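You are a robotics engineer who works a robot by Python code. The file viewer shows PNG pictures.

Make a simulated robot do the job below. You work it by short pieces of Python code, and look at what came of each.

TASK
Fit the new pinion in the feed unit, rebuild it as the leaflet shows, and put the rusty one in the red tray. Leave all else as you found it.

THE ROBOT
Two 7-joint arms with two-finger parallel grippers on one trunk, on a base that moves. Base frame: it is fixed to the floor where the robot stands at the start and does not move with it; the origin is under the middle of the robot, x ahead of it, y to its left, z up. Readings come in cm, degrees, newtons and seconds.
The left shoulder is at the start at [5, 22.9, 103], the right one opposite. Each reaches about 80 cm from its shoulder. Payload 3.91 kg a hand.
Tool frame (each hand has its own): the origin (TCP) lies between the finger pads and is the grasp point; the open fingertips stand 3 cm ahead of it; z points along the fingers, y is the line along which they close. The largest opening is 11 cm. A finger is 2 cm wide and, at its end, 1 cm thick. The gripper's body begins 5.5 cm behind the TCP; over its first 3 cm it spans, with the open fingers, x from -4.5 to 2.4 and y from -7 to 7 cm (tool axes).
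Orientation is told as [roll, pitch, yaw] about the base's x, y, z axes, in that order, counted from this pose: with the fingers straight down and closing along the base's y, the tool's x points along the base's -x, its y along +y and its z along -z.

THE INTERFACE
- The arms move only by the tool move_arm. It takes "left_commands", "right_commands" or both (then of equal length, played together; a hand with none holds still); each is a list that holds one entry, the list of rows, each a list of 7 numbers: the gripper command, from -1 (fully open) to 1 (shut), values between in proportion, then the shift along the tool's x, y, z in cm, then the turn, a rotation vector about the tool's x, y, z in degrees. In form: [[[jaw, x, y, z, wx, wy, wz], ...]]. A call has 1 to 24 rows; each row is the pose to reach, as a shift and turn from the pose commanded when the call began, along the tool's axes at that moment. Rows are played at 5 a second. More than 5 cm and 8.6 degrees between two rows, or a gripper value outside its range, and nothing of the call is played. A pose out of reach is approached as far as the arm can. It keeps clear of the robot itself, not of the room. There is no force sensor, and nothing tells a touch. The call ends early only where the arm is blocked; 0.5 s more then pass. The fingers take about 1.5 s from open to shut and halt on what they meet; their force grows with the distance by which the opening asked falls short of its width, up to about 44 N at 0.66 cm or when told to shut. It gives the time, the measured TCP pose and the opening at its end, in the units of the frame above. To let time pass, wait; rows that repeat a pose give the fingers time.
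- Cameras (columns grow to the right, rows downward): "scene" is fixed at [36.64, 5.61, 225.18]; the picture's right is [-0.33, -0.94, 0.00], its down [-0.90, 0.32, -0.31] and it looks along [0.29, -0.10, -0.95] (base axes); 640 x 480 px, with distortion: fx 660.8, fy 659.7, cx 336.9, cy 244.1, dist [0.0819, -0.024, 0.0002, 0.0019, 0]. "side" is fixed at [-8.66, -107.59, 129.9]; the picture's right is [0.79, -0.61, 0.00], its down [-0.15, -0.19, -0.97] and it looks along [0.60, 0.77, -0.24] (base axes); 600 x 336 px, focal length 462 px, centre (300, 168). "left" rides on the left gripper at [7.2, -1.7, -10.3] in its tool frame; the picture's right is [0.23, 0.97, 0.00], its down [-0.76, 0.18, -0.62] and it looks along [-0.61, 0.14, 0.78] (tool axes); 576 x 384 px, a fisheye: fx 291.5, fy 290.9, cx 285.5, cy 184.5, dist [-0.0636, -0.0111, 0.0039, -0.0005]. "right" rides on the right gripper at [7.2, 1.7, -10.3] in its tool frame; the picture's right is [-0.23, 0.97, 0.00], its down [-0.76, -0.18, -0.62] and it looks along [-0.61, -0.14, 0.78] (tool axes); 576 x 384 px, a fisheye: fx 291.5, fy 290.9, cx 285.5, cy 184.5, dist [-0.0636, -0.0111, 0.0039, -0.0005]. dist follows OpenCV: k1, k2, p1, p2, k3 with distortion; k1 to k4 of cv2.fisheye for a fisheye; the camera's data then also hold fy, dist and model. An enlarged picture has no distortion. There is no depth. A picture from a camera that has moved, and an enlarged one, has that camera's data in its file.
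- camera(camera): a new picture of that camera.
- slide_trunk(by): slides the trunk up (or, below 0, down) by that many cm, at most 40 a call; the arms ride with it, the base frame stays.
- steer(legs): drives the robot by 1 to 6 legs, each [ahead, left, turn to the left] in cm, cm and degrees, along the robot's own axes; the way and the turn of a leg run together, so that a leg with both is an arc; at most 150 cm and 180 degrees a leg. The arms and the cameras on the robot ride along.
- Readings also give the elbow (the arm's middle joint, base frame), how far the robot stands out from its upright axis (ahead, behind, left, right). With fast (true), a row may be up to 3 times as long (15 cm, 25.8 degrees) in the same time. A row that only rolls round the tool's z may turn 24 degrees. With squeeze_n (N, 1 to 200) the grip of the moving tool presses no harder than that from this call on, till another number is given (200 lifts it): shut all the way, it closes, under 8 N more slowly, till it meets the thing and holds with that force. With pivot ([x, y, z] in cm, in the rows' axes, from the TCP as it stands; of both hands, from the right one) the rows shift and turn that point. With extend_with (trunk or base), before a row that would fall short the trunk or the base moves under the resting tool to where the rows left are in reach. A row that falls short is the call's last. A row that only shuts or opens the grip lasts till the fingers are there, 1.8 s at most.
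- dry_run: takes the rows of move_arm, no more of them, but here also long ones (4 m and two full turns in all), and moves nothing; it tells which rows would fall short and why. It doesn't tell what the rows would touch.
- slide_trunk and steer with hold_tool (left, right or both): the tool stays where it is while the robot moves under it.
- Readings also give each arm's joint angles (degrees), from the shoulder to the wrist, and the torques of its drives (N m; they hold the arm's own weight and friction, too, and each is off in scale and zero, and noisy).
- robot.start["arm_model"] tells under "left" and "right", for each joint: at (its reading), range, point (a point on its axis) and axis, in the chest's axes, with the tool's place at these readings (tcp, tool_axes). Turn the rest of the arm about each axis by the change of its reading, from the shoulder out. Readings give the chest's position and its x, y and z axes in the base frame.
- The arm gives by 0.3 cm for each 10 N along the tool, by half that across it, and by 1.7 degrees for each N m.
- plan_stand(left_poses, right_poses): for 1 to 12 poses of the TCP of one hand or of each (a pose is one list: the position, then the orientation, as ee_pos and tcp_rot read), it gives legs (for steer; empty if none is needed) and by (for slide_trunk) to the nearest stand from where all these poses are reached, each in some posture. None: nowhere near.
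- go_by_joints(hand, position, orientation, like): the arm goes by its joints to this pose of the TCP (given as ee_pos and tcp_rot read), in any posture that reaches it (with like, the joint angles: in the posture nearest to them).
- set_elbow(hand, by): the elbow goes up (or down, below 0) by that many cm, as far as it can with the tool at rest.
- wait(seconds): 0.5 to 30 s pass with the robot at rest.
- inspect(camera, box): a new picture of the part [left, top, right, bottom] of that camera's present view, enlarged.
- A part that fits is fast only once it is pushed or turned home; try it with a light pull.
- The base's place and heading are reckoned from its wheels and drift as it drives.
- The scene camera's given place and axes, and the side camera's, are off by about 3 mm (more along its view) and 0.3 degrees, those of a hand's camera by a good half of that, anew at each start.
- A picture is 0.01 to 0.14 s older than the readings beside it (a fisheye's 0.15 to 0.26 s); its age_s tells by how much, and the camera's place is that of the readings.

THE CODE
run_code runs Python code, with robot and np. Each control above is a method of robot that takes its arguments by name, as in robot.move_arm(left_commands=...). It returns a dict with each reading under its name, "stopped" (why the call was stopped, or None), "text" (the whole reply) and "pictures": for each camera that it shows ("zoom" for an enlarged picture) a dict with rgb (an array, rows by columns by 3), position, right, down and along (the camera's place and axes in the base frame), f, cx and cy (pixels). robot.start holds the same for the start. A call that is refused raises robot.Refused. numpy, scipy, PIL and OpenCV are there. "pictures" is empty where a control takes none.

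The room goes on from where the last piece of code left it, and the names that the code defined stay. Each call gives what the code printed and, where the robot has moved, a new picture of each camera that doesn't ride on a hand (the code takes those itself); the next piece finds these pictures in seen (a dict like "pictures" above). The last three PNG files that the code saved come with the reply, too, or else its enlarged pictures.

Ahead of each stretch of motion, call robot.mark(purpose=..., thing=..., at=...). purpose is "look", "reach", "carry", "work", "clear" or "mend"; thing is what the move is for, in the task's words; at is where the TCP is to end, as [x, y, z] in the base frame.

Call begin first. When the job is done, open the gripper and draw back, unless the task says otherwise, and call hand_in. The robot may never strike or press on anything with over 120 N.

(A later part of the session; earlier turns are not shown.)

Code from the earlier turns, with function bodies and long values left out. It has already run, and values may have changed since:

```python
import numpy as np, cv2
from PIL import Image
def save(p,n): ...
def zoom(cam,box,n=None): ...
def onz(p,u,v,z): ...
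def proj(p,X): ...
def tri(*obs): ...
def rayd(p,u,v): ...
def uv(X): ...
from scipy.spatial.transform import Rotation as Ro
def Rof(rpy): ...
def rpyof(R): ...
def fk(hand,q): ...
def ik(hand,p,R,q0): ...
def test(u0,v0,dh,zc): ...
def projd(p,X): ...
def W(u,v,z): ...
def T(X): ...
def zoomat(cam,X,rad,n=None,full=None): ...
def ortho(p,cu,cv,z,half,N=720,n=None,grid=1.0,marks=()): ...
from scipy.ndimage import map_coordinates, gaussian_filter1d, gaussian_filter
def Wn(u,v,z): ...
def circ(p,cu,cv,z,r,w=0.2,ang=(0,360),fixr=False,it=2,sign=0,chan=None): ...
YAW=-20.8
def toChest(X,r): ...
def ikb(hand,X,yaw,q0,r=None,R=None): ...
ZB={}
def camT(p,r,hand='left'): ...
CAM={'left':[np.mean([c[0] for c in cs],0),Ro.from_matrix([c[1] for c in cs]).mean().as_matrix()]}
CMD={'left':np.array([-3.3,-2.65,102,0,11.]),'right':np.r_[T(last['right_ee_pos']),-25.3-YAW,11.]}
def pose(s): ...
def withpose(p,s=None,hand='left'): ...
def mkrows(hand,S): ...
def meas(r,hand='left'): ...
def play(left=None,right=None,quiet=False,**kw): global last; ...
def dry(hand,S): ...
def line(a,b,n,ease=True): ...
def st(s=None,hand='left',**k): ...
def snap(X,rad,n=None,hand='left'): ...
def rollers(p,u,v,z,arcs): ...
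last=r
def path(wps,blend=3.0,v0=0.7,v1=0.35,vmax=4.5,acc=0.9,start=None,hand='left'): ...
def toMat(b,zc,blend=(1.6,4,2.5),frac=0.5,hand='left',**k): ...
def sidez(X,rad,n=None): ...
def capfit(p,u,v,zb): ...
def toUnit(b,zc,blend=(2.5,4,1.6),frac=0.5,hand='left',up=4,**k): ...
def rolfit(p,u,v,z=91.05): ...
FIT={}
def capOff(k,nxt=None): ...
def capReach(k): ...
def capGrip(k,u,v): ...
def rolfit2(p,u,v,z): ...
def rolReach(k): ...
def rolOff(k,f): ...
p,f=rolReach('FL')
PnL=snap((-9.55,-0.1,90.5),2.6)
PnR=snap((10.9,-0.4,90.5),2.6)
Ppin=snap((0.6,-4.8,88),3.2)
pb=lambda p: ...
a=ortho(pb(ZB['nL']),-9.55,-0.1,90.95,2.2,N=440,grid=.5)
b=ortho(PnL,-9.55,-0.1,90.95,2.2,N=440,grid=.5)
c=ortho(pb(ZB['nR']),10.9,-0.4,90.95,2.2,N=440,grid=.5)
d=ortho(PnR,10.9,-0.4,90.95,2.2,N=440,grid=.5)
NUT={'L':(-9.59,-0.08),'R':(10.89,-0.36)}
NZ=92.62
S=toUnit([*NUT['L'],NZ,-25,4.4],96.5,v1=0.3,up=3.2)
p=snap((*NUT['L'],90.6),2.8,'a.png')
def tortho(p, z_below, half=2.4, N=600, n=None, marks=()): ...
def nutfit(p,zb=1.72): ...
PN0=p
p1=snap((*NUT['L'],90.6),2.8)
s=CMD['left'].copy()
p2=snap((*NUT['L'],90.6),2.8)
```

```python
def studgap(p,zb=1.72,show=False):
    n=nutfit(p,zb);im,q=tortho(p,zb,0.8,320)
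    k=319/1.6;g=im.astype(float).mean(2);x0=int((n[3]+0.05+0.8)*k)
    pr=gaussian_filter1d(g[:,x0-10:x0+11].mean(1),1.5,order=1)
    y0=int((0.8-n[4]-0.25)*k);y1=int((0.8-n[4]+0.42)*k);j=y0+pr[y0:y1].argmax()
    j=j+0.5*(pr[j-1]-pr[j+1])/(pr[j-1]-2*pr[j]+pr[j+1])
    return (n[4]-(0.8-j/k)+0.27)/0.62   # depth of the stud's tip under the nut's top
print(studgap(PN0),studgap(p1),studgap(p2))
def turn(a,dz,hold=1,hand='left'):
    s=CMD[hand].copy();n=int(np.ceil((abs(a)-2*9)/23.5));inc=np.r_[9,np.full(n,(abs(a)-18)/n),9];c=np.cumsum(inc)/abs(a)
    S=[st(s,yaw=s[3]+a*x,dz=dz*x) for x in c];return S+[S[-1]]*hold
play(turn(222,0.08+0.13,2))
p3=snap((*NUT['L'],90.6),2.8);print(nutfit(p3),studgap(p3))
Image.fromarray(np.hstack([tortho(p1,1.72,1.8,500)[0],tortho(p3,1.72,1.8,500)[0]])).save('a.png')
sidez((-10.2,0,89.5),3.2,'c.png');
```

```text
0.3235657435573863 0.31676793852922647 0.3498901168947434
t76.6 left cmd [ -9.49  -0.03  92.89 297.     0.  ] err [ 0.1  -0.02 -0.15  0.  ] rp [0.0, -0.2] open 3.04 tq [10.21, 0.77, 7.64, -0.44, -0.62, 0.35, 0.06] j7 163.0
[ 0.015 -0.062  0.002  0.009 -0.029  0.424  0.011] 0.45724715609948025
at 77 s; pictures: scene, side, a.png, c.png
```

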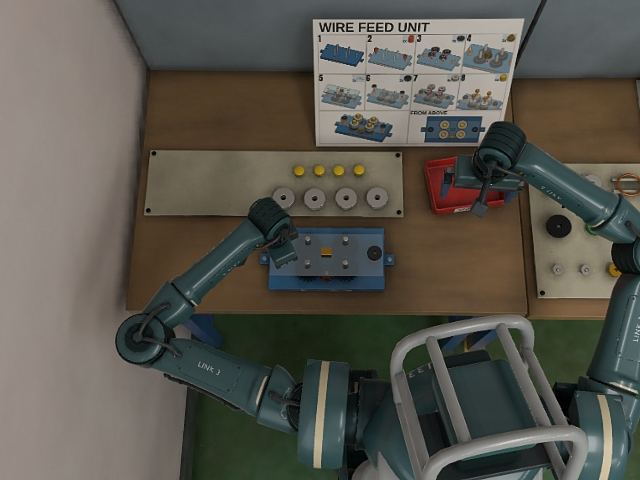

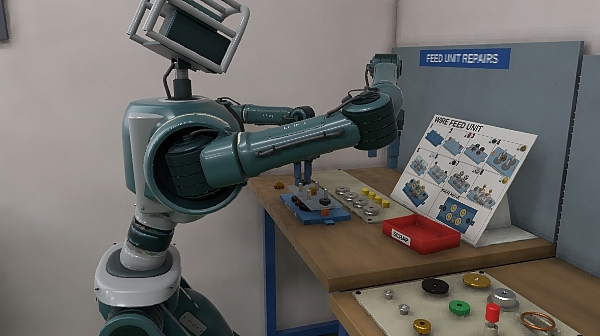

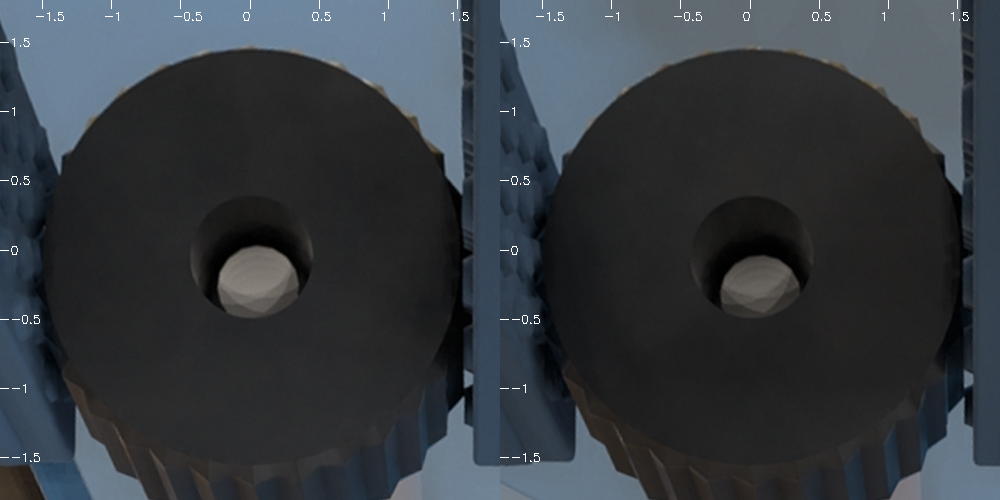

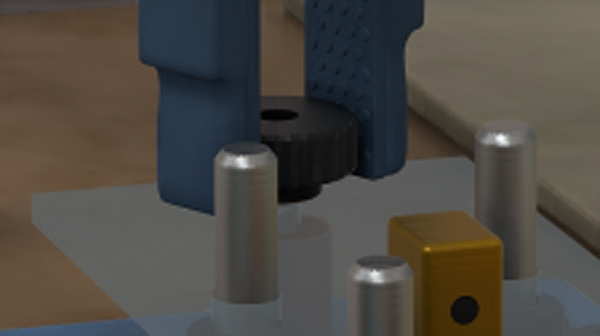

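```python
def studgap(p,zb=1.72):
    n=nutfit(p,zb);cu,cv=n[0],n[1]+0.012;im,q=tortho(p,zb,0.8,320)
    k=319/1.6;g=im.astype(float).mean(2);x0=int((cu+0.05+0.8)*k)
    pr=gaussian_filter1d(g[:,x0-10:x0+11].mean(1),1.5,order=1)
    y0=int((0.8-cv-0.25)*k);y1=int((0.8-cv+0.40)*k);j=y0+pr[y0:y1].argmax()
    j=j+0.5*(pr[j-1]-pr[j+1])/(pr[j-1]-2*pr[j]+pr[j+1])
    return round((cv-(0.8-j/k)+0.27)/0.62,3)
print([studgap(x) for x in (PN0,p1,p2,p3)])
def rewind(a,u,v,z,hand='left'):
    s=st(w=4.2);keep=CMD[hand].copy();CMD[hand]=s;S=turn(a,z-s[2],0);CMD[hand]=keep
    # the small sideways centring goes into the first, slow row
    for x in S: x[0],x[1]=u,v
    play([s]+S+[st(S[-1],w=0)])
def nutlook(k,ref=None):
    p=snap((*NUT[k],90.7),2.8);print(' nut',nutfit(p)[:3],'stud depth',studgap(p))
    Image.fromarray(np.hstack([tortho(ref or p1,1.72,1.8,500)[0],tortho(p,1.72,1.8,500)[0]])).save('a.png');return p
rewind(-322,-9.51,-0.06,92.73);nutlook('L')
play(turn(322,0.11+0.16,2));nutlook('L');
```

```text
[np.float64(0.323), np.float64(0.317), np.float64(0.352), np.float64(0.423)]
t81.2 left cmd [ -9.51  -0.06  92.73 -25.     0.  ] err [ 0.01  0.03 -0.1  -0.1 ] rp [-0.1, 0.2] open 3.01 tq [8.27, 0.17, 5.9, -0.07, -0.29, 0.11, 0.03] j7 -159.5
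 nut [0.006 0.063 0.   ] stud depth 0.439
t84.7 left cmd [ -9.51  -0.06  93.   297.     0.  ] err [ 0.06  0.02 -0.15  0.1 ] rp [-0.3, 0.0] open 3.01 tq [10.39, 0.42, 7.93, -0.6, -0.56, 0.42, 0.06] j7 162.9
 nut [0.011 0.059 0.003] stud depth 0.547
at 85 s; pictures: scene, side, a.png
```

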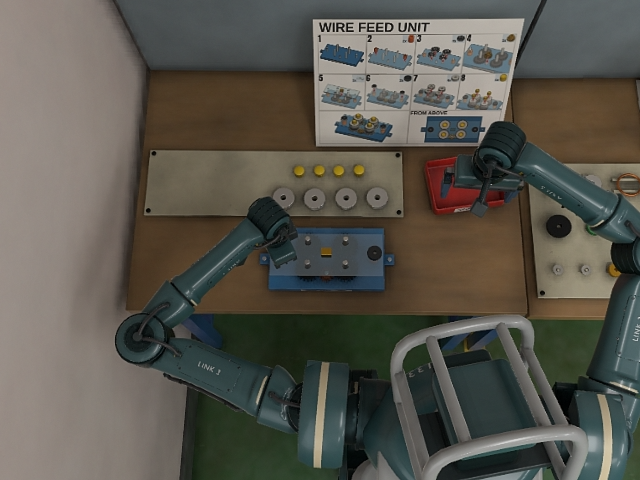

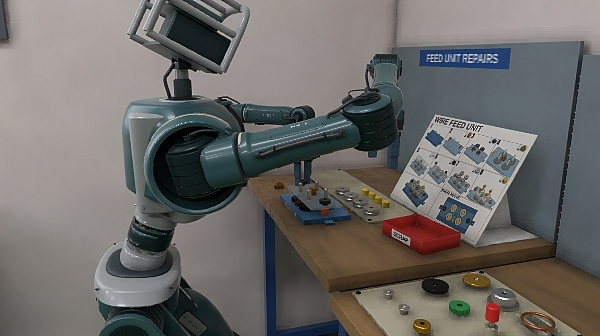

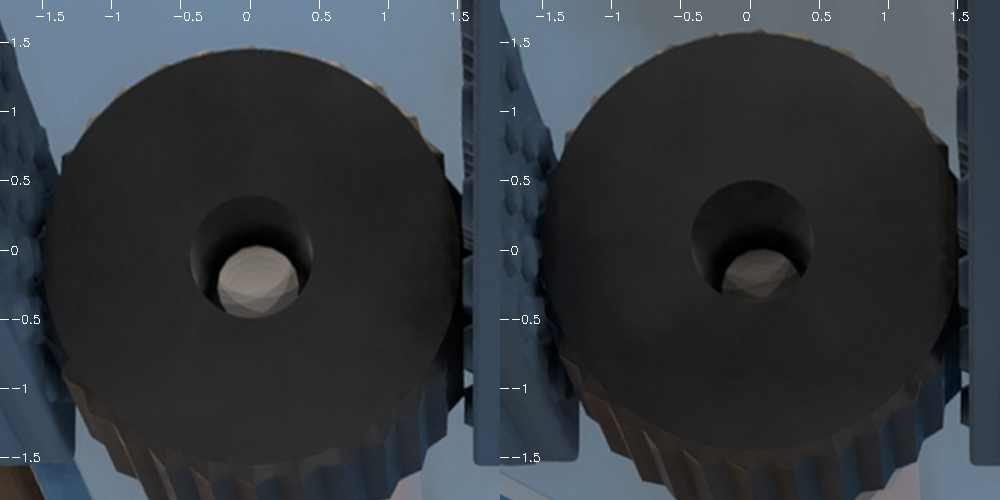

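```python
rewind(-322,-9.50,-0.04,92.84);nutlook('L')
play(turn(322,0.11+0.16,2));nutlook('L');
```

```text
t89.3 left cmd [ -9.5   -0.04  92.84 -25.     0.  ] err [-0.03 -0.14  0.08 -0.2 ] rp [-0.2, -0.1] open 3.06 tq [8.15, -0.26, 5.85, 0.41, 0.09, -0.05, 0.01] j7 -159.5
 nut [ 0.025 -0.021  0.003] stud depth 0.513
t92.8 left cmd [ -9.5   -0.04  93.11 297.     0.  ] err [ 0.06 -0.07 -0.09  0.3 ] rp [-0.3, 0.0] open 3.06 tq [9.71, 0.35, 7.57, -0.11, -0.47, -0.28, 0.06] j7 163.1
 nut [ 0.027 -0.021  0.003] stud depth 0.622
at 93 s; pictures: scene, side, a.png
```

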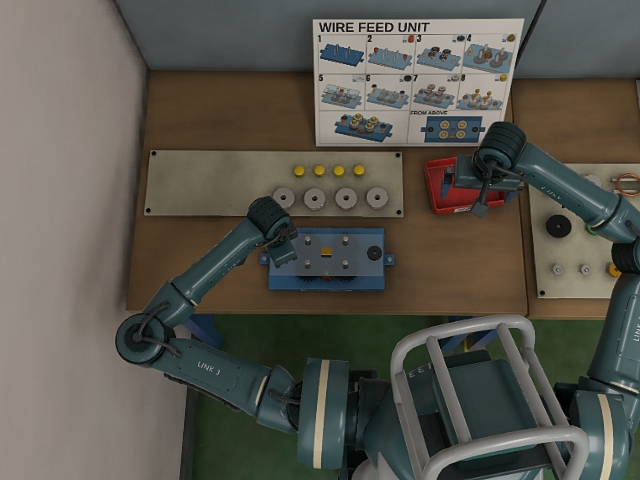

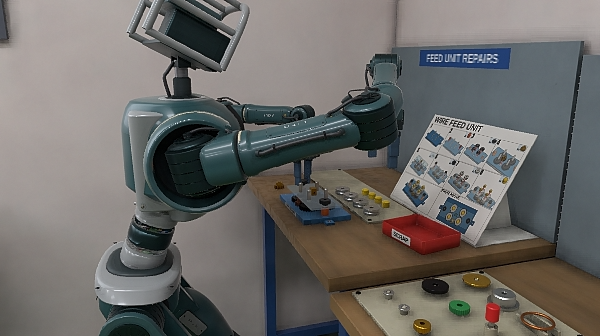

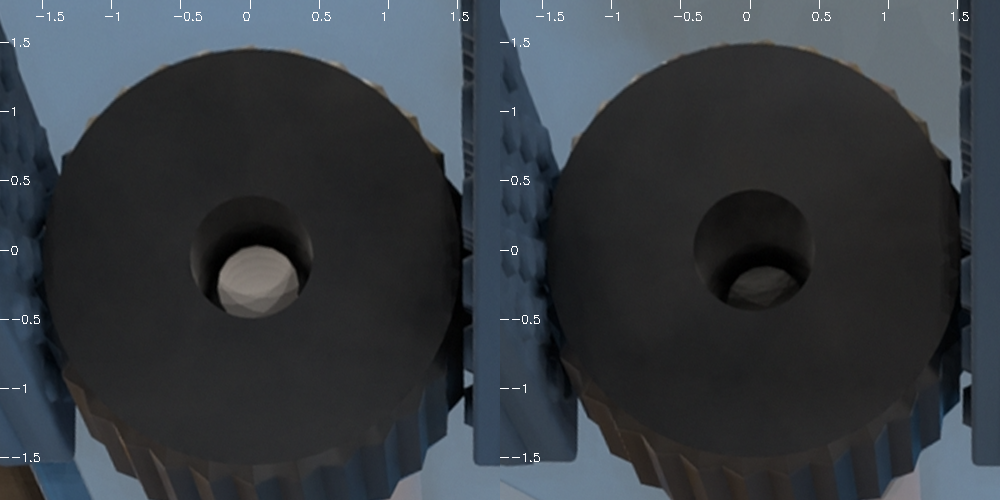

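```python
rewind(-322,-9.50,-0.04,92.95);nutlook('L')
play(turn(322,0.11+0.16,2));nutlook('L');
sidez((-10.2,0,89.5),3.2,'c.png');zoom('scene',[318,36,368,72],'b.png');
```

```text
t97.4 left cmd [ -9.5   -0.04  92.95 -25.     0.  ] err [-0.04 -0.1  -0.13 -0.2 ] rp [0.3, 0.1] open 3.09 tq [8.06, 0.1, 5.85, 0.48, 0.06, 0.0, 0.03] j7 -159.3
 nut [0.008 0.08  0.001] stud depth 0.657
t100.9 left cmd [ -9.5   -0.04  93.22 297.     0.  ] err [-0.08 -0.06 -0.2   0.2 ] rp [0.1, -0.1] open 3.09 tq [10.03, -0.51, 7.67, -0.76, -0.41, -0.21, 0.03] j7 163.1
 nut [0.011 0.08  0.003] stud depth 0.763
at 101 s; pictures: scene, side, a.png, c.png, b.png
```

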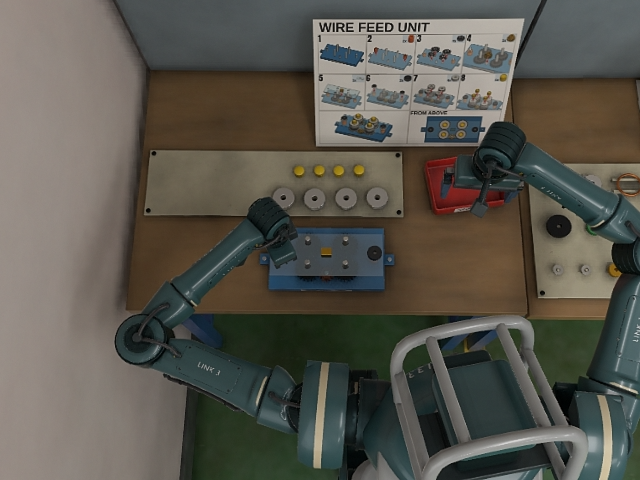

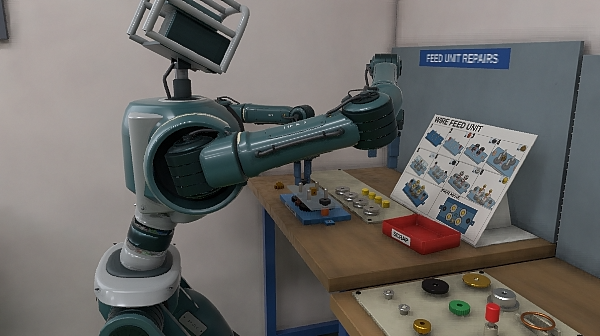

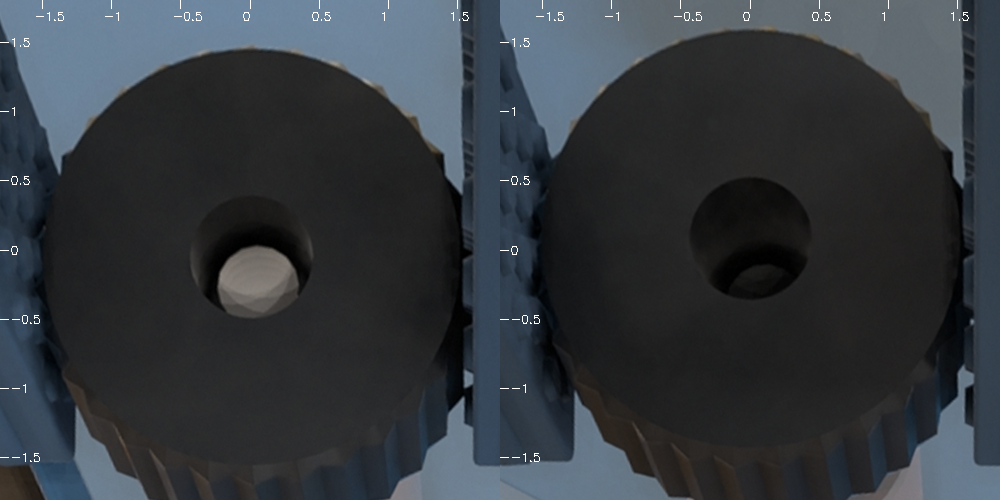

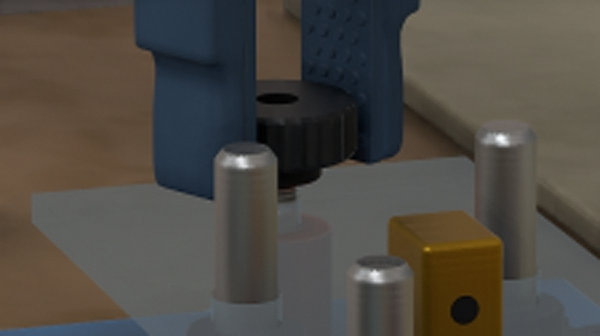

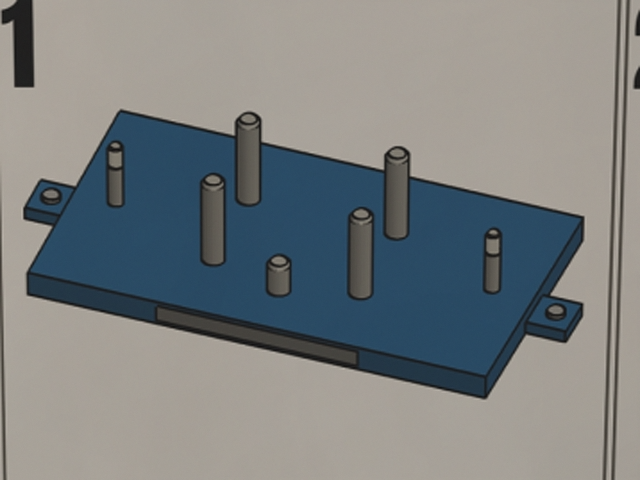

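```python
def nuttop(k):
    p=sidez((-10.2 if k=='L' else 10.2,0,90.3),3.2);return p
def vshift(p,q,box):
    a=cv2.cvtColor(p['rgb'],cv2.COLOR_RGB2GRAY).astype(np.float32);b=cv2.cvtColor(q['rgb'],cv2.COLOR_RGB2GRAY).astype(np.float32)
    x0,y0,x1,y1=box;m=cv2.matchTemplate(b[max(0,y0-40):y1+20,x0-15:x1+15],a[y0:y1,x0:x1],cv2.TM_SQDIFF);j,i=np.unravel_index(m.argmin(),m.shape)
    return -(j-(y0-max(0,y0-40)))
turned={'L':4*322};PITCH=0.125
def unscrew(k,u,v,y0,y1,nmax):
    for i in range(nmax):
        z=NZ+turned[k]/360*PITCH
        rewind(y0-CMD['left'][3],u,v,z);t0=last['left_joint torques']
        p=snap((*NUT[k],z-1.9),2.8);n0=nutfit(p)[:2]
        play(turn(y1-y0,(y1-y0)/360*PITCH+0.22,1));turned[k]+=y1-y0;t1=last['left_joint torques']
        d=(t1[0]-t0[0])+(t1[2]-t0[2]);print('  turns %.2f'%(turned[k]/360),'load',round(d,2),'nut',n0)
        if d<2.2: return True
    return False
print(unscrew('L',-9.50,-0.04,-31,302,3))
sidez((-10.2,0,89.5),3.2,'c.png');nutlook('L');
```

```text
t105.7 left cmd [ -9.5   -0.04  93.07 -31.     0.  ] err [ 0.06  0.03  0.03 -0.2 ] rp [-0.1, -0.2] open 3.09 tq [8.25, 0.19, 5.79, 0.09, -0.04, 0.0, 0.04] j7 -165.5
t109.3 left cmd [ -9.5   -0.04  93.4  302.     0.  ] err [-0.03  0.09  0.07  0.  ] rp [-0.4, 0.3] open 3.09 tq [8.55, -1.0, 6.72, -0.54, -0.46, -0.4, 0.05] j7 167.7
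  turns 4.50 load 1.23 nut [0.021 0.   ]
True
 nut [0.018 0.004 0.002] stud depth 1.037
at 109 s; pictures: scene, side, c.png, a.png
```

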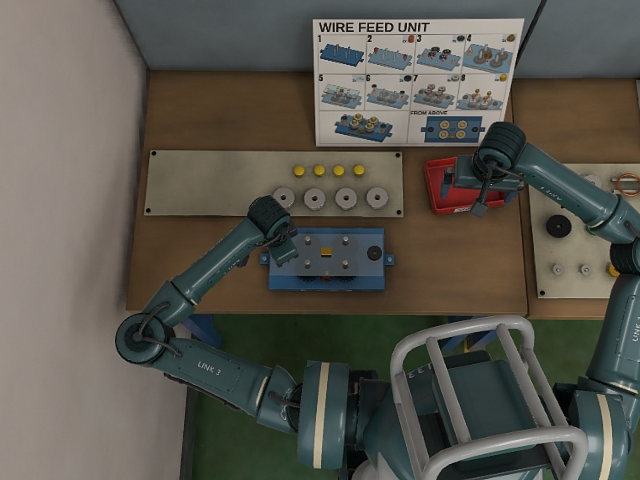

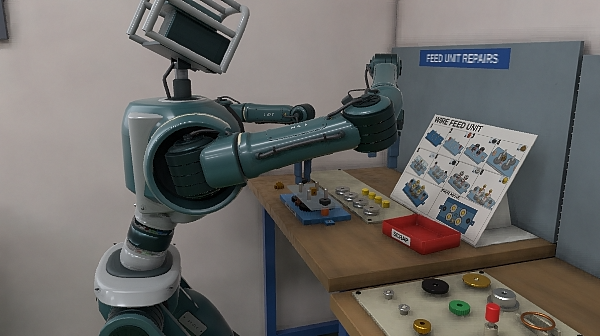

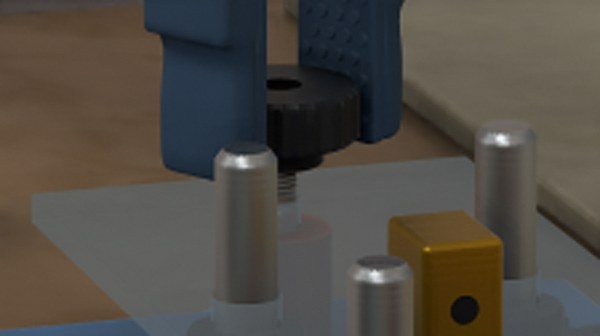

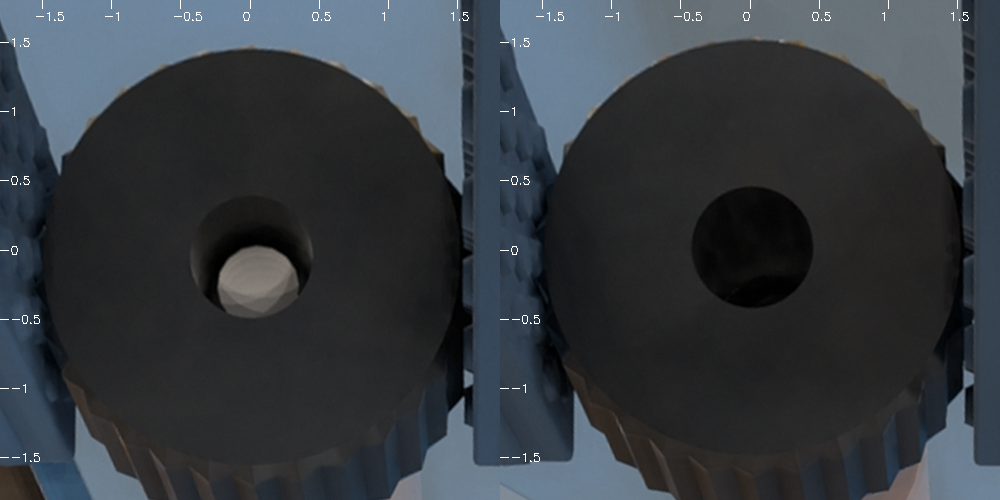

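```python
NUTM={'L':(-10.8,20.3,89.0,190),'R':(13.2,20.3,89.0,170)}
def nutAway(k):
    a=CMD['left'];b=np.r_[NUTM[k],0];m=a+(b-a)*0.5
    S=path([st(a,z=96.3),st(m,z=96.8),st(b,dz=3.5),b],blend=(1.5,3,2.2),v0=0.4,acc=0.7)
    print(len(S),dry('left',S))
    robot.mark(purpose='carry',thing='black nut',at=W(*S[-1][:3]).tolist())
    play(S)
    p=snap((*NUTM[k][:2],87.1),2.8);print(' held',nutfit(p))
    robot.mark(purpose='clear',thing='black nut',at=W(*NUTM[k][:2],93).tolist())
    play([st(w=4.3)])
    p=snap((*NUTM[k][:2],87.1),2.8,'a.png');FIT['nutM'+k]=nutfit(p);print(' free',FIT['nutM'+k])
nutAway('L')
S=toUnit([*NUT['R'],NZ,80,4.3],96.8,v1=0.3,up=3.5)
print(len(S),dry('left',S))
robot.mark(purpose='reach',thing='right black nut',at=W(*S[-1][:3]).tolist())
play(S+[S[-1]]*2)
p=snap((*NUT['R'],90.6),2.8,'b.png');print(nutfit(p),studgap(p))
print(dry('left',turn(190,0,0)))
```

```text
22 every row is in reach
t114.1 left cmd [-10.8  20.3  89.  190.    0. ] err [0.14 0.05 0.05 0.  ] rp [-0.2, 0.0] open 3.09 tq [15.4, 1.24, 5.46, 0.48, -0.1, -0.07, 0.06] j7 29.1
 held [0.015 0.013 0.006 0.018 0.022 0.436 0.   ]
t114.6 left cmd [-10.8  20.3  89.  190.    4.3] err [0.13 0.05 0.06 0.  ] rp [-0.2, 0.0] open 4.26 tq [15.04, 0.58, 5.34, 0.35, -0.03, -0.07, 0.01] j7 29.1
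 free [ 0.023 -0.038  0.006  0.027 -0.023  0.434  0.   ]
21 every row is in reach
t119.3 left cmd [10.89 -0.36 92.62 80.    4.3 ] err [ 0.    0.11  0.07 -0.2 ] rp [-0.1, -0.2] open 4.26 tq [11.53, 0.23, 5.91, 0.49, -0.05, -0.07, 0.05] j7 -21.7
[-0.163 -0.013  0.003 -0.163  0.008  0.434  0.004] 0.309
every row is in reach
at 119 s; pictures: scene, side, a.png, b.png
```

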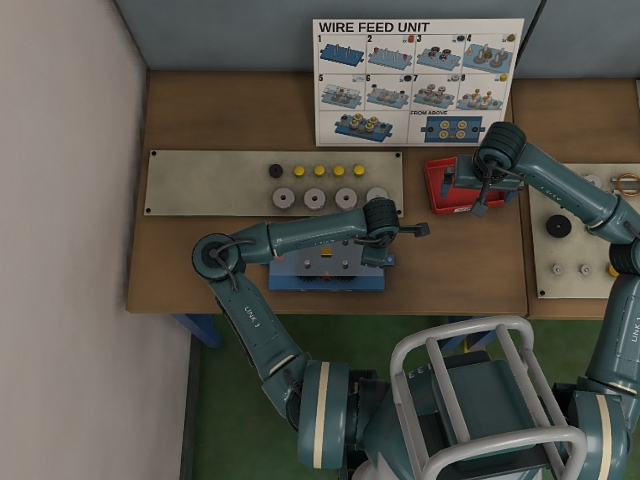

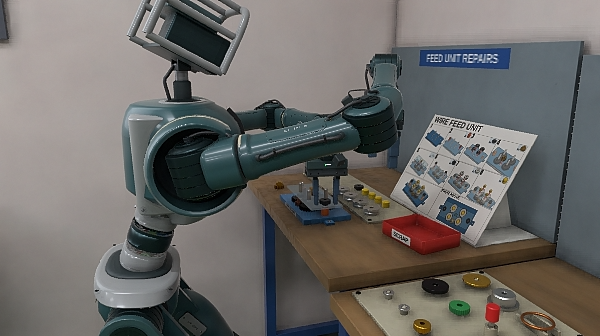

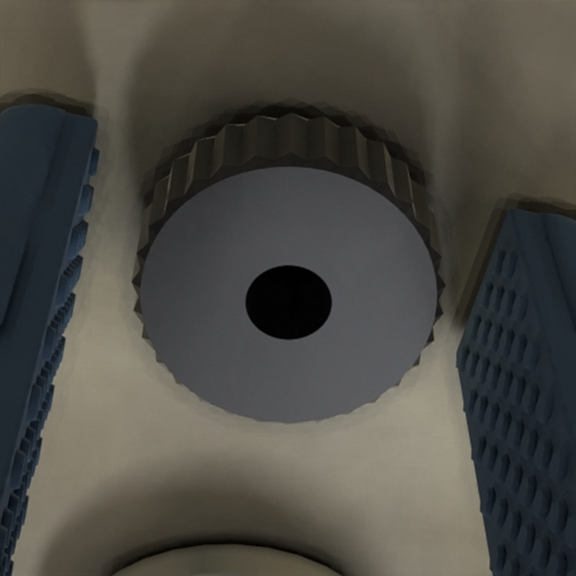

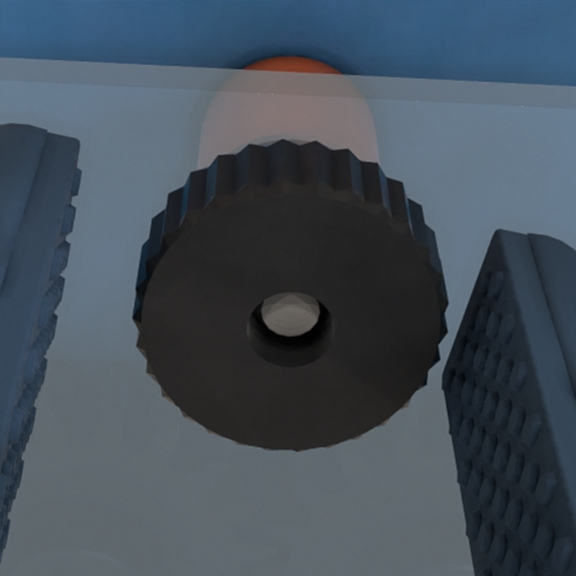

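```python
def h2t(d,yaw=None):
    y=np.radians(CMD['left'][3] if yaw is None else yaw);return np.array([d[0]*np.cos(y)-d[1]*np.sin(y),d[0]*np.sin(y)+d[1]*np.cos(y)])
robot.mark(purpose='work',thing='right black nut',at=W(10.88,-0.45,NZ).tolist())
play([st(u=10.88,v=-0.50),st(u=10.88,v=-0.50,w=0)])
p1R=nutlook('R')
play(turn(190,190/360*PITCH+0.05,1));turned['R']=190
nutlook('R',p1R)
print(unscrew('R',10.88,-0.41,-63,270,4))
nutlook('R',p1R);sidez((10.2,0,89.5),3.2,'c.png');
```

```text
t120.2 left cmd [10.88 -0.5  92.62 80.    0.  ] err [ 0.06 -0.01 -0.08 -0.2 ] rp [-0.1, -0.2] open 3.01 tq [12.52, 0.12, 6.37, -0.05, -0.23, 0.02, 0.03] j7 -21.3
 nut [0.018 0.107 0.003] stud depth 0.328
t122.6 left cmd [ 10.88  -0.5   92.74 270.     0.  ] err [0.06 0.01 0.01 0.3 ] rp [-0.3, 0.0] open 3.01 tq [11.7, 0.35, 6.3, 1.21, 0.45, 0.21, 0.03] j7 168.9
 nut [0.01  0.111 0.003] stud depth 0.392
t127.1 left cmd [ 10.88  -0.41  92.69 -63.     0.  ] err [-0.01 -0.1   0.2  -0.2 ] rp [0.0, 0.1] open 3.0 tq [11.65, 0.13, 6.15, 0.11, -0.1, -0.11, 0.05] j7 -164.6
t130.7 left cmd [ 10.88  -0.41  93.02 270.     0.  ] err [-0.08 -0.06 -0.19 -0.1 ] rp [0.0, 0.1] open 2.98 tq [13.54, 0.62, 7.88, -0.01, -0.23, 0.0, 0.08] j7 168.7
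  turns 1.45 load 3.62 nut [0.026 0.063]
t135.5 left cmd [ 10.88  -0.41  92.8  -63.     0.  ] err [ 0.05 -0.09  0.07  0.  ] rp [-0.1, 0.1] open 2.98 tq [11.78, 0.16, 5.96, 0.3, -0.14, 0.01, 0.02] j7 -164.4
t139.1 left cmd [ 10.88  -0.41  93.14 270.     0.  ] err [-0.06  0.03 -0.15  0.  ] rp [-0.3, 0.0] open 2.98 tq [14.34, 1.8, 8.01, 0.18, -0.22, 0.5, 0.06] j7 168.5
  turns 2.38 load 4.61 nut [0.016 0.035]
t143.8 left cmd [ 10.88  -0.41  92.92 -63.     0.  ] err [-0.08  0.04  0.11  0.  ] rp [-0.3, 0.0] open 3.01 tq [11.99, 0.63, 6.0, -0.08, -0.3, 0.08, 0.02] j7 -164.6
t147.7 left cmd [ 10.88  -0.41  93.25 270.     0.  ] err [ 0.08  0.05 -0.12  0.1 ] rp [-0.2, -0.1] open 3.0 tq [14.78, -0.08, 8.58, 0.03, -0.37, 0.07, 0.07] j7 168.7
  turns 3.30 load 5.37 nut [0.023 0.011]
t152.2 left cmd [ 10.88  -0.41  93.03 -63.     0.  ] err [ 0.11  0.08  0.14 -0.1 ] rp [0.1, 0.1] open 3.04 tq [11.83, 0.98, 6.2, -0.17, -0.16, 0.04, -0.04] j7 -164.3
t156.1 left cmd [ 10.88  -0.41  93.37 270.     0.  ] err [-0.04 -0.09  0.02 -0.1 ] rp [0.1, -0.2] open 3.04 tq [12.26, -0.16, 6.2, -0.14, -0.05, 0.04, 0.04] j7 168.6
  turns 4.23 load 0.43 nut [ 0.023 -0.052]
True
 nut [ 0.031 -0.052  0.003] stud depth 0.97
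at 156 s; pictures: scene, side, a.png, c.png
```

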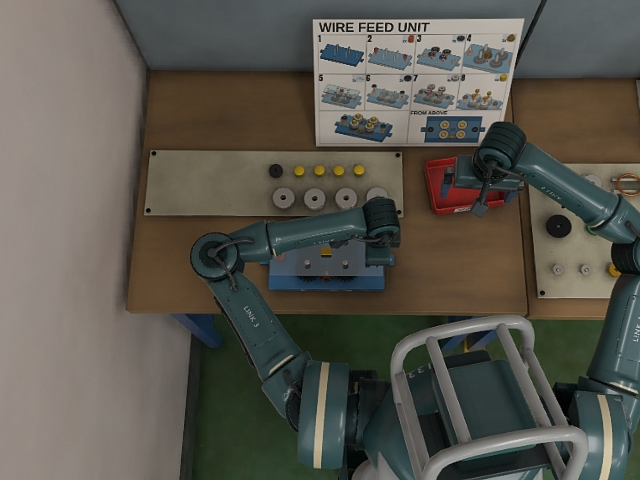

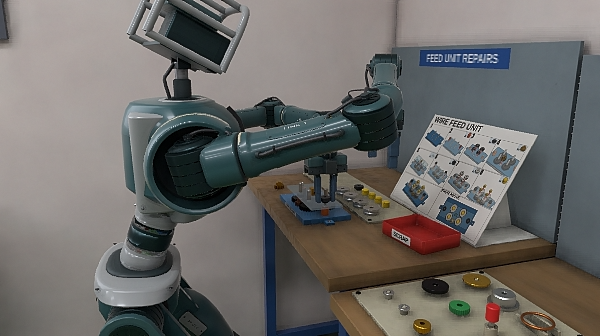

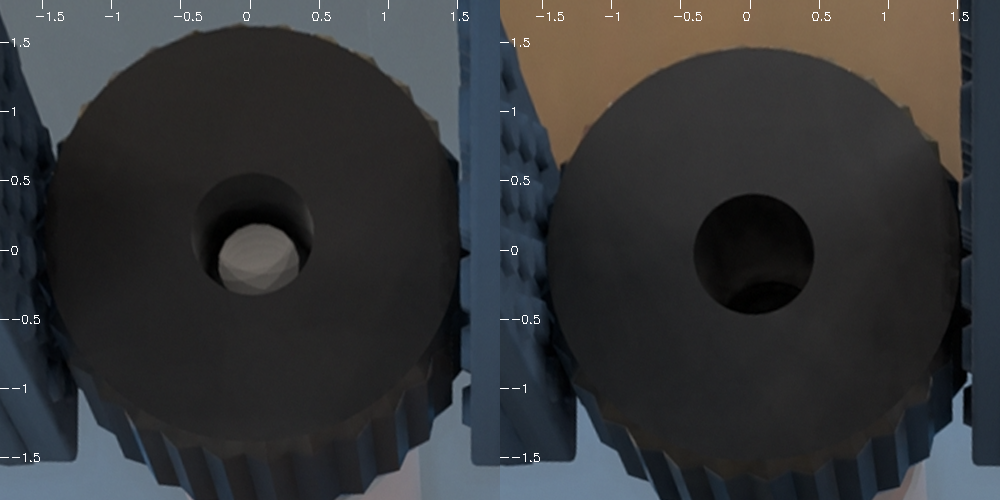

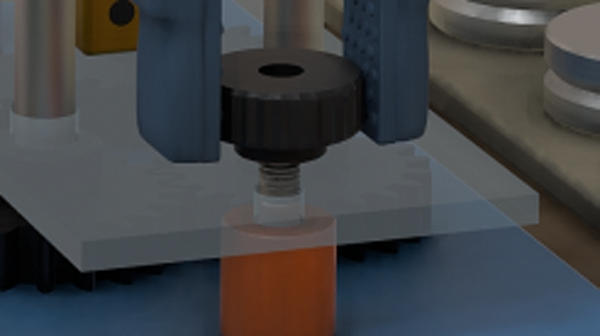

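```python
NUTM['R']=(13.3,20.3,88.95,180)
nutAway('R')
CZ=92.65
S=toUnit([0.66,-0.22,CZ,90,3.0],97.0,v1=0.3,up=3.5)
print(len(S),dry('left',S))
robot.mark(purpose='reach',thing='clear cover',at=W(*S[-1][:3]).tolist())
play(S+[S[-1]]*2)
p=snap((0.66,-0.22,90.5),6,'b.png');pb1=snap((0.66,-0.22,90.8),2.5)
ortho(pb1,0.66,-0.22,91.25,2.2,N=660,grid=.5,n='c.png',marks=[(0.66,-0.22,.8)]);
```

```text
20 every row is in reach
t160.6 left cmd [ 13.3   20.3   88.95 180.     0.  ] err [0.03 0.14 0.08 0.3 ] rp [0.1, 0.2] open 3.04 tq [15.97, 0.9, 4.64, 0.72, -0.11, 0.01, 0.05] j7 42.0
 held [ 0.032 -0.046  0.003  0.028 -0.027  0.436  0.   ]
t161.1 left cmd [ 13.3   20.3   88.95 180.     4.3 ] err [-0.08  0.08 -0.06  0.3 ] rp [0.0, 0.2] open 4.33 tq [17.14, 0.3, 4.96, 0.5, -0.06, -0.06, 0.01] j7 42.0
 free [-0.004  0.047  0.003 -0.011  0.046  0.441  0.   ]
18 every row is in reach
t165.2 left cmd [ 0.66 -0.22 92.65 90.    3.  ] err [ 0.09 -0.04  0.11 -0.1 ] rp [0.0, 0.1] open 3.05 tq [9.49, 0.42, 5.68, 0.4, -0.05, -0.12, 0.03] j7 -26.0
at 165 s; pictures: scene, side, a.png, b.png, c.png
```

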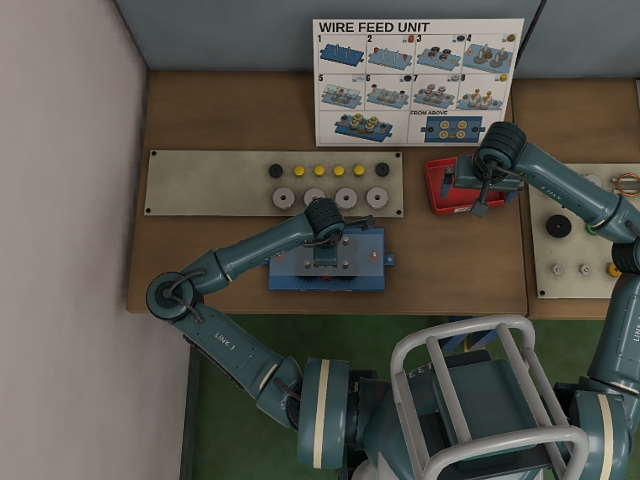

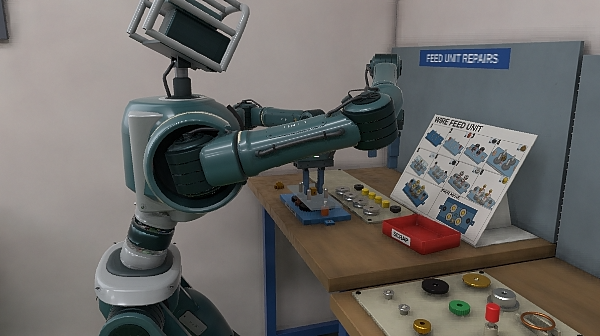

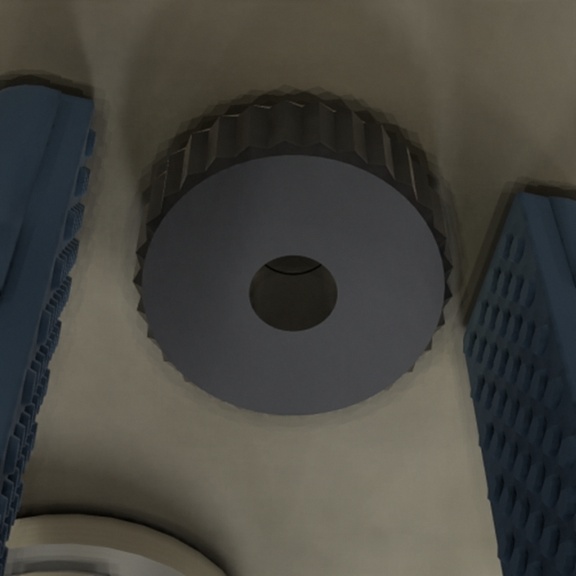

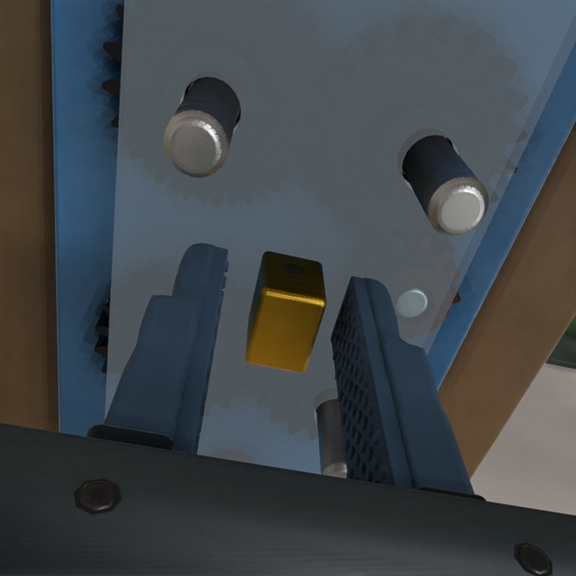

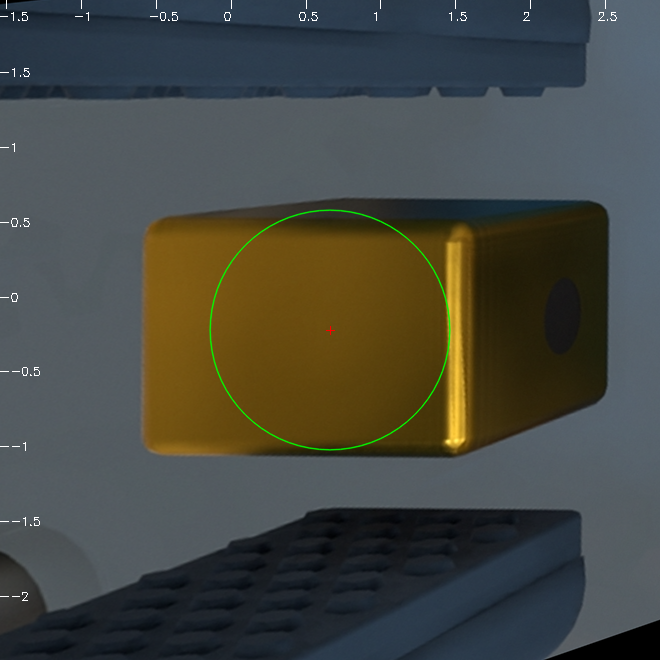

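```python
robot.mark(purpose='work',thing='clear cover',at=W(0.57,-0.26,97).tolist())
play([st(u=0.57,v=-0.26),st(u=0.57,v=-0.26,w=0)]);COVG=CMD['left'].copy()
REFC={'wide':snap((4.5,-0.22,90.5),7.5),'FR':snap((4.62,-2.86,91),2.5),'BR':snap((4.7,2.35,91),2.5),'st':snap((10.88,-0.4,90),2.5),'blk':snap((0.66,-0.22,90.8),2.5)}
play(line(CMD['left'],st(z=96.9),8)+[st(z=96.9)])
HOV={'wide':snap((4.5,-0.22,93),7.5,'a.png'),'FR':snap((4.62,-2.86,92.6),2.5),'BR':snap((4.7,2.35,92.6),2.5),'st':snap((10.88,-0.4,92),2.5),'blk':snap((0.66,-0.22,95),2.5)}
save(REFC['wide'],'b.png');sidez((0,0,91),8,'c.png');
```

```text
t166.1 left cmd [ 0.57 -0.26 92.65 90.    0.  ] err [ 0.15  0.02  0.15 -0.1 ] rp [0.0, 0.1] open 1.53 tq [9.88, 0.49, 5.81, 0.51, 0.0, -0.1, 0.02] j7 -26.1
t168.0 left cmd [ 0.57 -0.26 96.9  90.    0.  ] err [-0.04  0.13  0.03 -0.1 ] rp [0.0, 0.1] open 1.53 tq [10.67, -0.59, 6.54, -0.45, 0.02, 0.01, -0.02] j7 -26.0
at 168 s; pictures: scene, side, a.png, b.png, c.png
```

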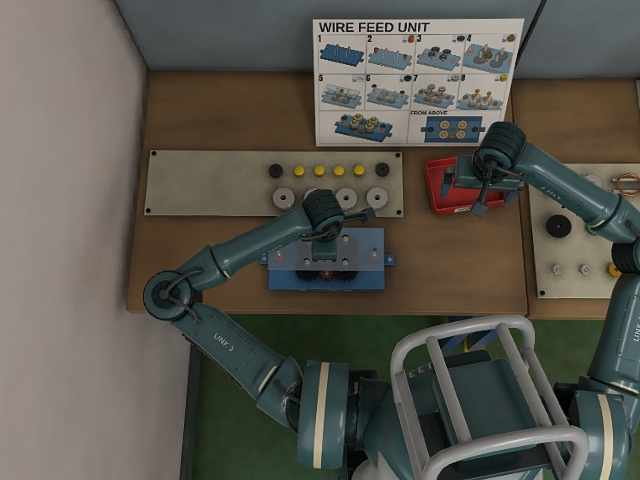

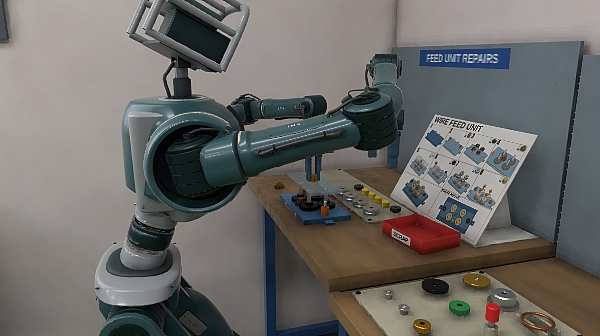

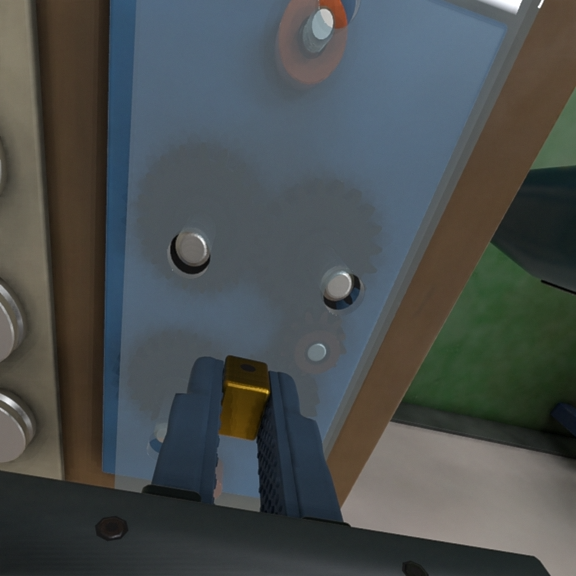

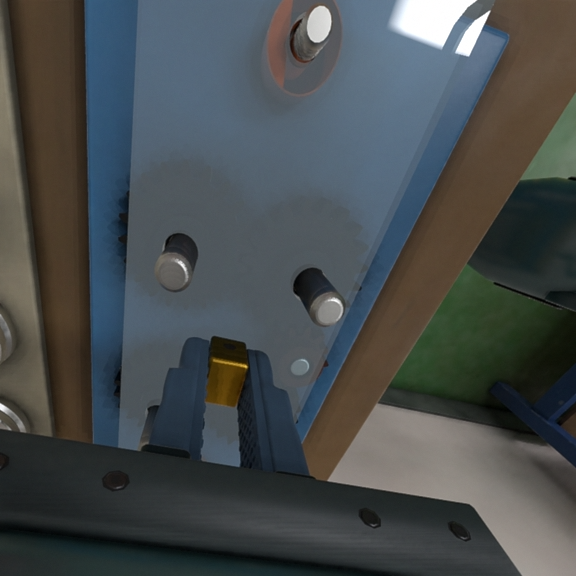

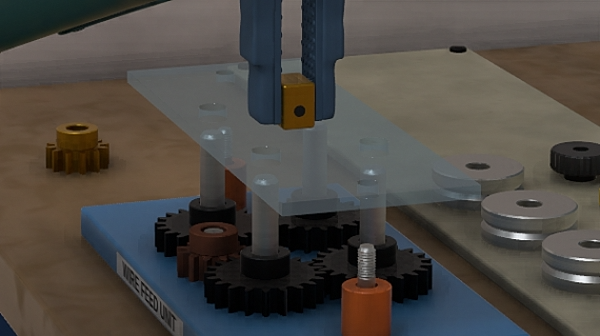

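```python
Rf=robot.camera(camera='right')['pictures']['right']
c2=camT(Rf,last,'right');print(CAM['right'][0],c2[0],Ro.from_matrix(c2[1]).as_rotvec(degrees=True),Ro.from_matrix(CAM['right'][1]).as_rotvec(degrees=True),Ro.from_matrix(CAM['left'][1]).as_rotvec(degrees=True))
M=np.diag([1,-1,1.]);CAM['right']=[np.array([7.17,1.7,-10.3]),M@CAM['left'][1]@np.diag([-1,1,1.])]
print(Ro.from_matrix(CAM['right'][1]).as_rotvec(degrees=True), meas(last,'right'),CMD['right'])
ims=[]
for sy in (-1,1):
    Pp,Rr=pose(CMD['right']);X=Pp+Rr@np.array([0,sy*5.5,3])
    p=withpose(zoomat('right',X,1.7),hand='right');im=p['rgb'].copy()
    for x in (-1,1):
        a=projd(p,Pp+Rr@np.array([x,sy*5.51,3]))[0];cv2.drawMarker(im,(int(a[0]),int(a[1])),(255,0,0),0,14,1)
    ims.append(im)
Image.fromarray(np.hstack(ims)).save('a.png')
for y in (0,60,-60,-90):
    q,e=ikb('right',W(0.6,-4.05,91),YAW+y,last['right_joint angles']);print(y,q.round(0),round(e,2))
print(dry('right',[np.array([0.6,-4.05,97,-80,3.4]),np.array([0.6,-4.05,91,-80,3.4])]))
print(dry('right',[np.array([0.6,-4.05,97,60,3.4]),np.array([0.6,-4.05,91,60,3.4])]))
sidez((0,-3.8,88),3.5,'b.png')
Ppin0=snap((0.6,-4.05,88.3),3.5);ortho(Ppin,0.6,-4.05,87.7,3.5,N=700,grid=.5,n='c.png');
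```

```text
[  7.153   1.588 -10.24 ] [  7.285   1.708 -10.287] [-27.479 -34.61   98.755] [-27.417 -34.439  98.674] [-32.576 -25.719  73.749]
[-27.325 -34.609  98.763] [ 29.583   6.428 108.23   -4.5    11.01 ] [ 29.673   6.386 108.32   -4.5    11.   ]
0 [ 88. -23. -90.  67. -93.  88. -94.] 2.36
60 [  88.  -23.  -90.   67.  -93.   88. -154.] 2.36
-60 [ 88. -23. -90.  67. -93.  88. -34.] 2.35
-90 [ 88. -23. -90.  67. -93.  88.  -4.] 2.35
right hand would fall short: row 1, 2 (row 1: the arm would meet the other arm; short by 14.0 cm and 32.0 degrees; no clear posture reaches the last pose from here; it does with the base 7.1 cm ahead and 7.1 to the left; it does with the tool turned by [17.0, -25.0, 0.0] degrees about the base axes; with extend_with the robot looks for a place from which the rows are in reach)
right hand would fall short: row 1, 2 (row 1: the arm would meet the other arm; short by 8.2 cm and 16.0 degrees; no clear posture reaches the last pose from here; it does with the base 7.1 cm ahead and 7.1 to the left; it does with the tool turned by [19.0, -23.0, 0.0] degrees about the base axes; with extend_with the robot looks for a place from which the rows are in reach)
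at 168 s; pictures: scene, side, a.png, b.png, c.png
```

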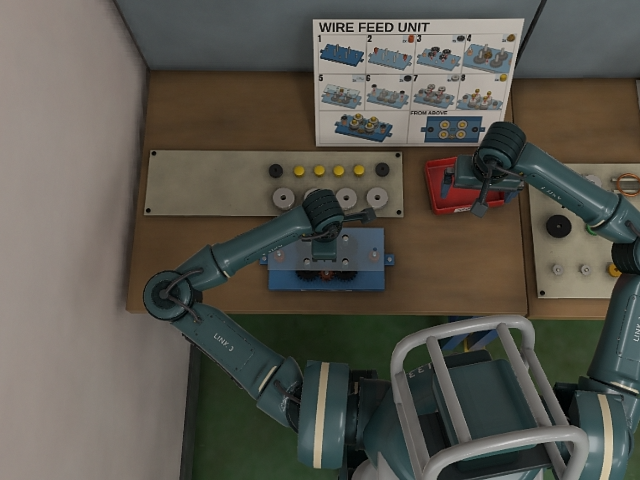

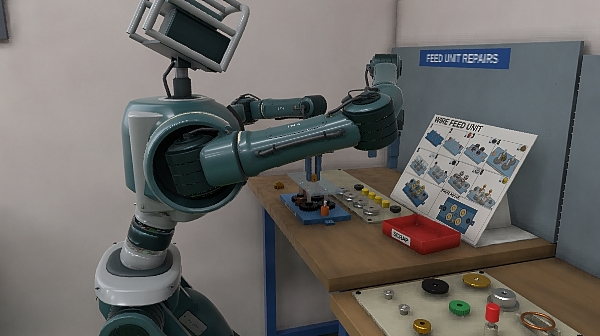

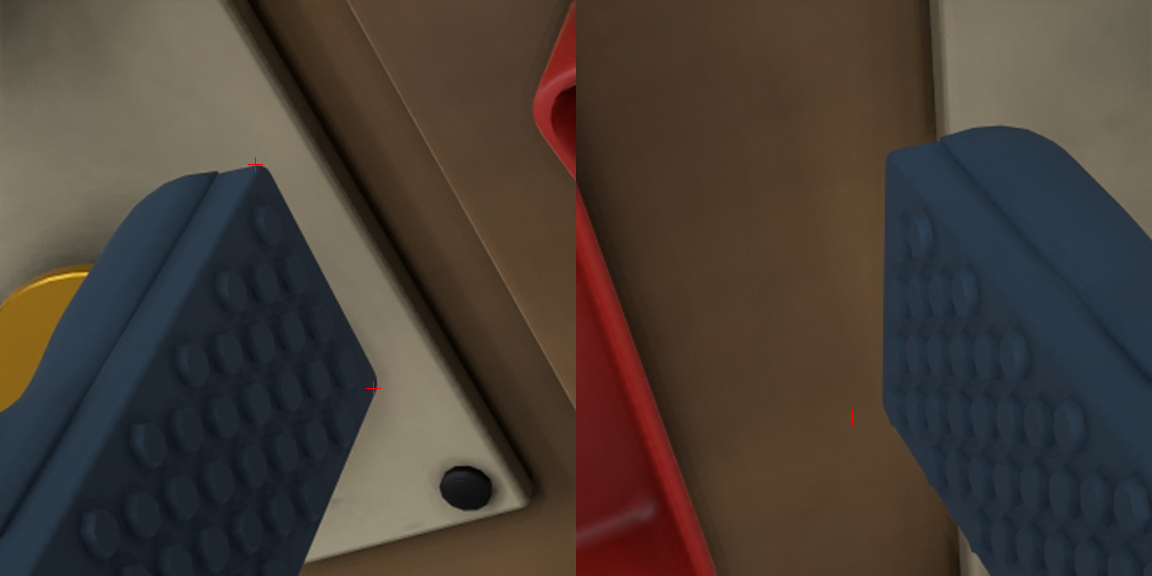

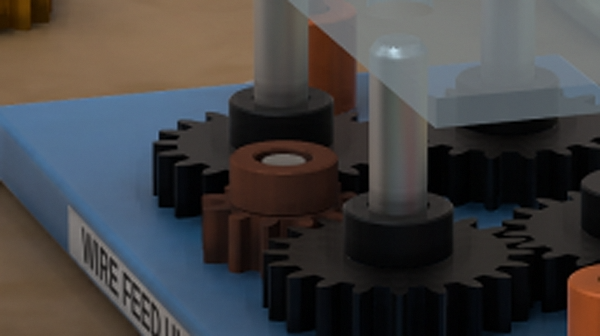

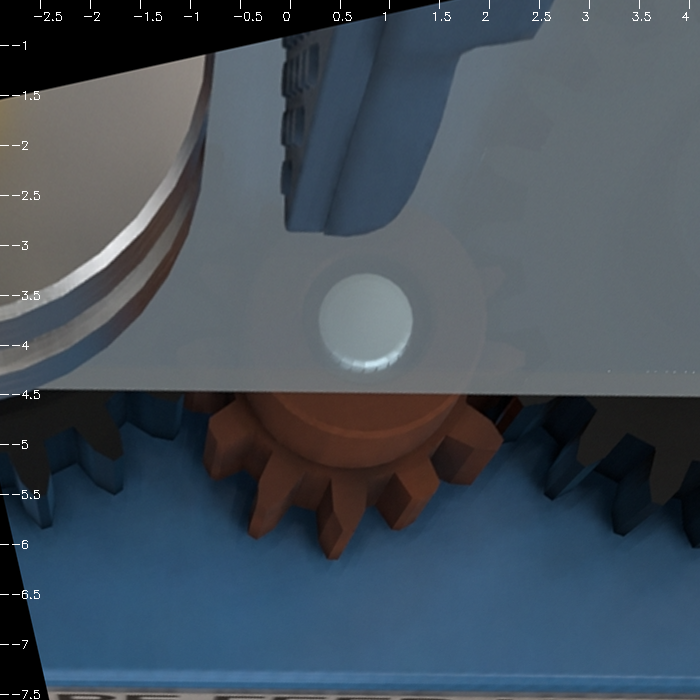

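```python
COVM=np.array([-26.0,15.7,89.6,90,0])
a=CMD['left'];m=a+(COVM-a)*0.55
S=path([st(a+(COVM-a)*0.08,z=97.6),st(m,z=97.4),st(COVM,dz=3.8),COVM],blend=(1.5,4,2.5),v0=0.8,v1=0.3,acc=0.7,vmax=4)
print(len(S),dry('left',S))
robot.mark(purpose='carry',thing='clear cover',at=W(*COVM[:3]).tolist())
play(S+[S[-1]])
pc1=snap((-26,15.7,87.7),2.5)
sidez((-26,15.7,87),7,'c.png')
t1=tortho(REFC['blk'],1.4,2.2,500)[0];t2=tortho(pc1,1.4,2.2,500)[0]
Image.fromarray(np.hstack([t1,t2])).save('a.png')
zoom('scene',[290,235,365,300],'b.png');
```

```text
15 every row is in reach
t171.4 left cmd [-26.   15.7  89.6  90.    0. ] err [ 0.08 -0.06  0.09 -0.2 ] rp [0.1, 0.1] open 1.53 tq [13.4, 1.48, 5.78, 0.76, -0.06, -0.06, 0.04] j7 -88.4
at 171 s; pictures: scene, side, c.png, a.png, b.png
```

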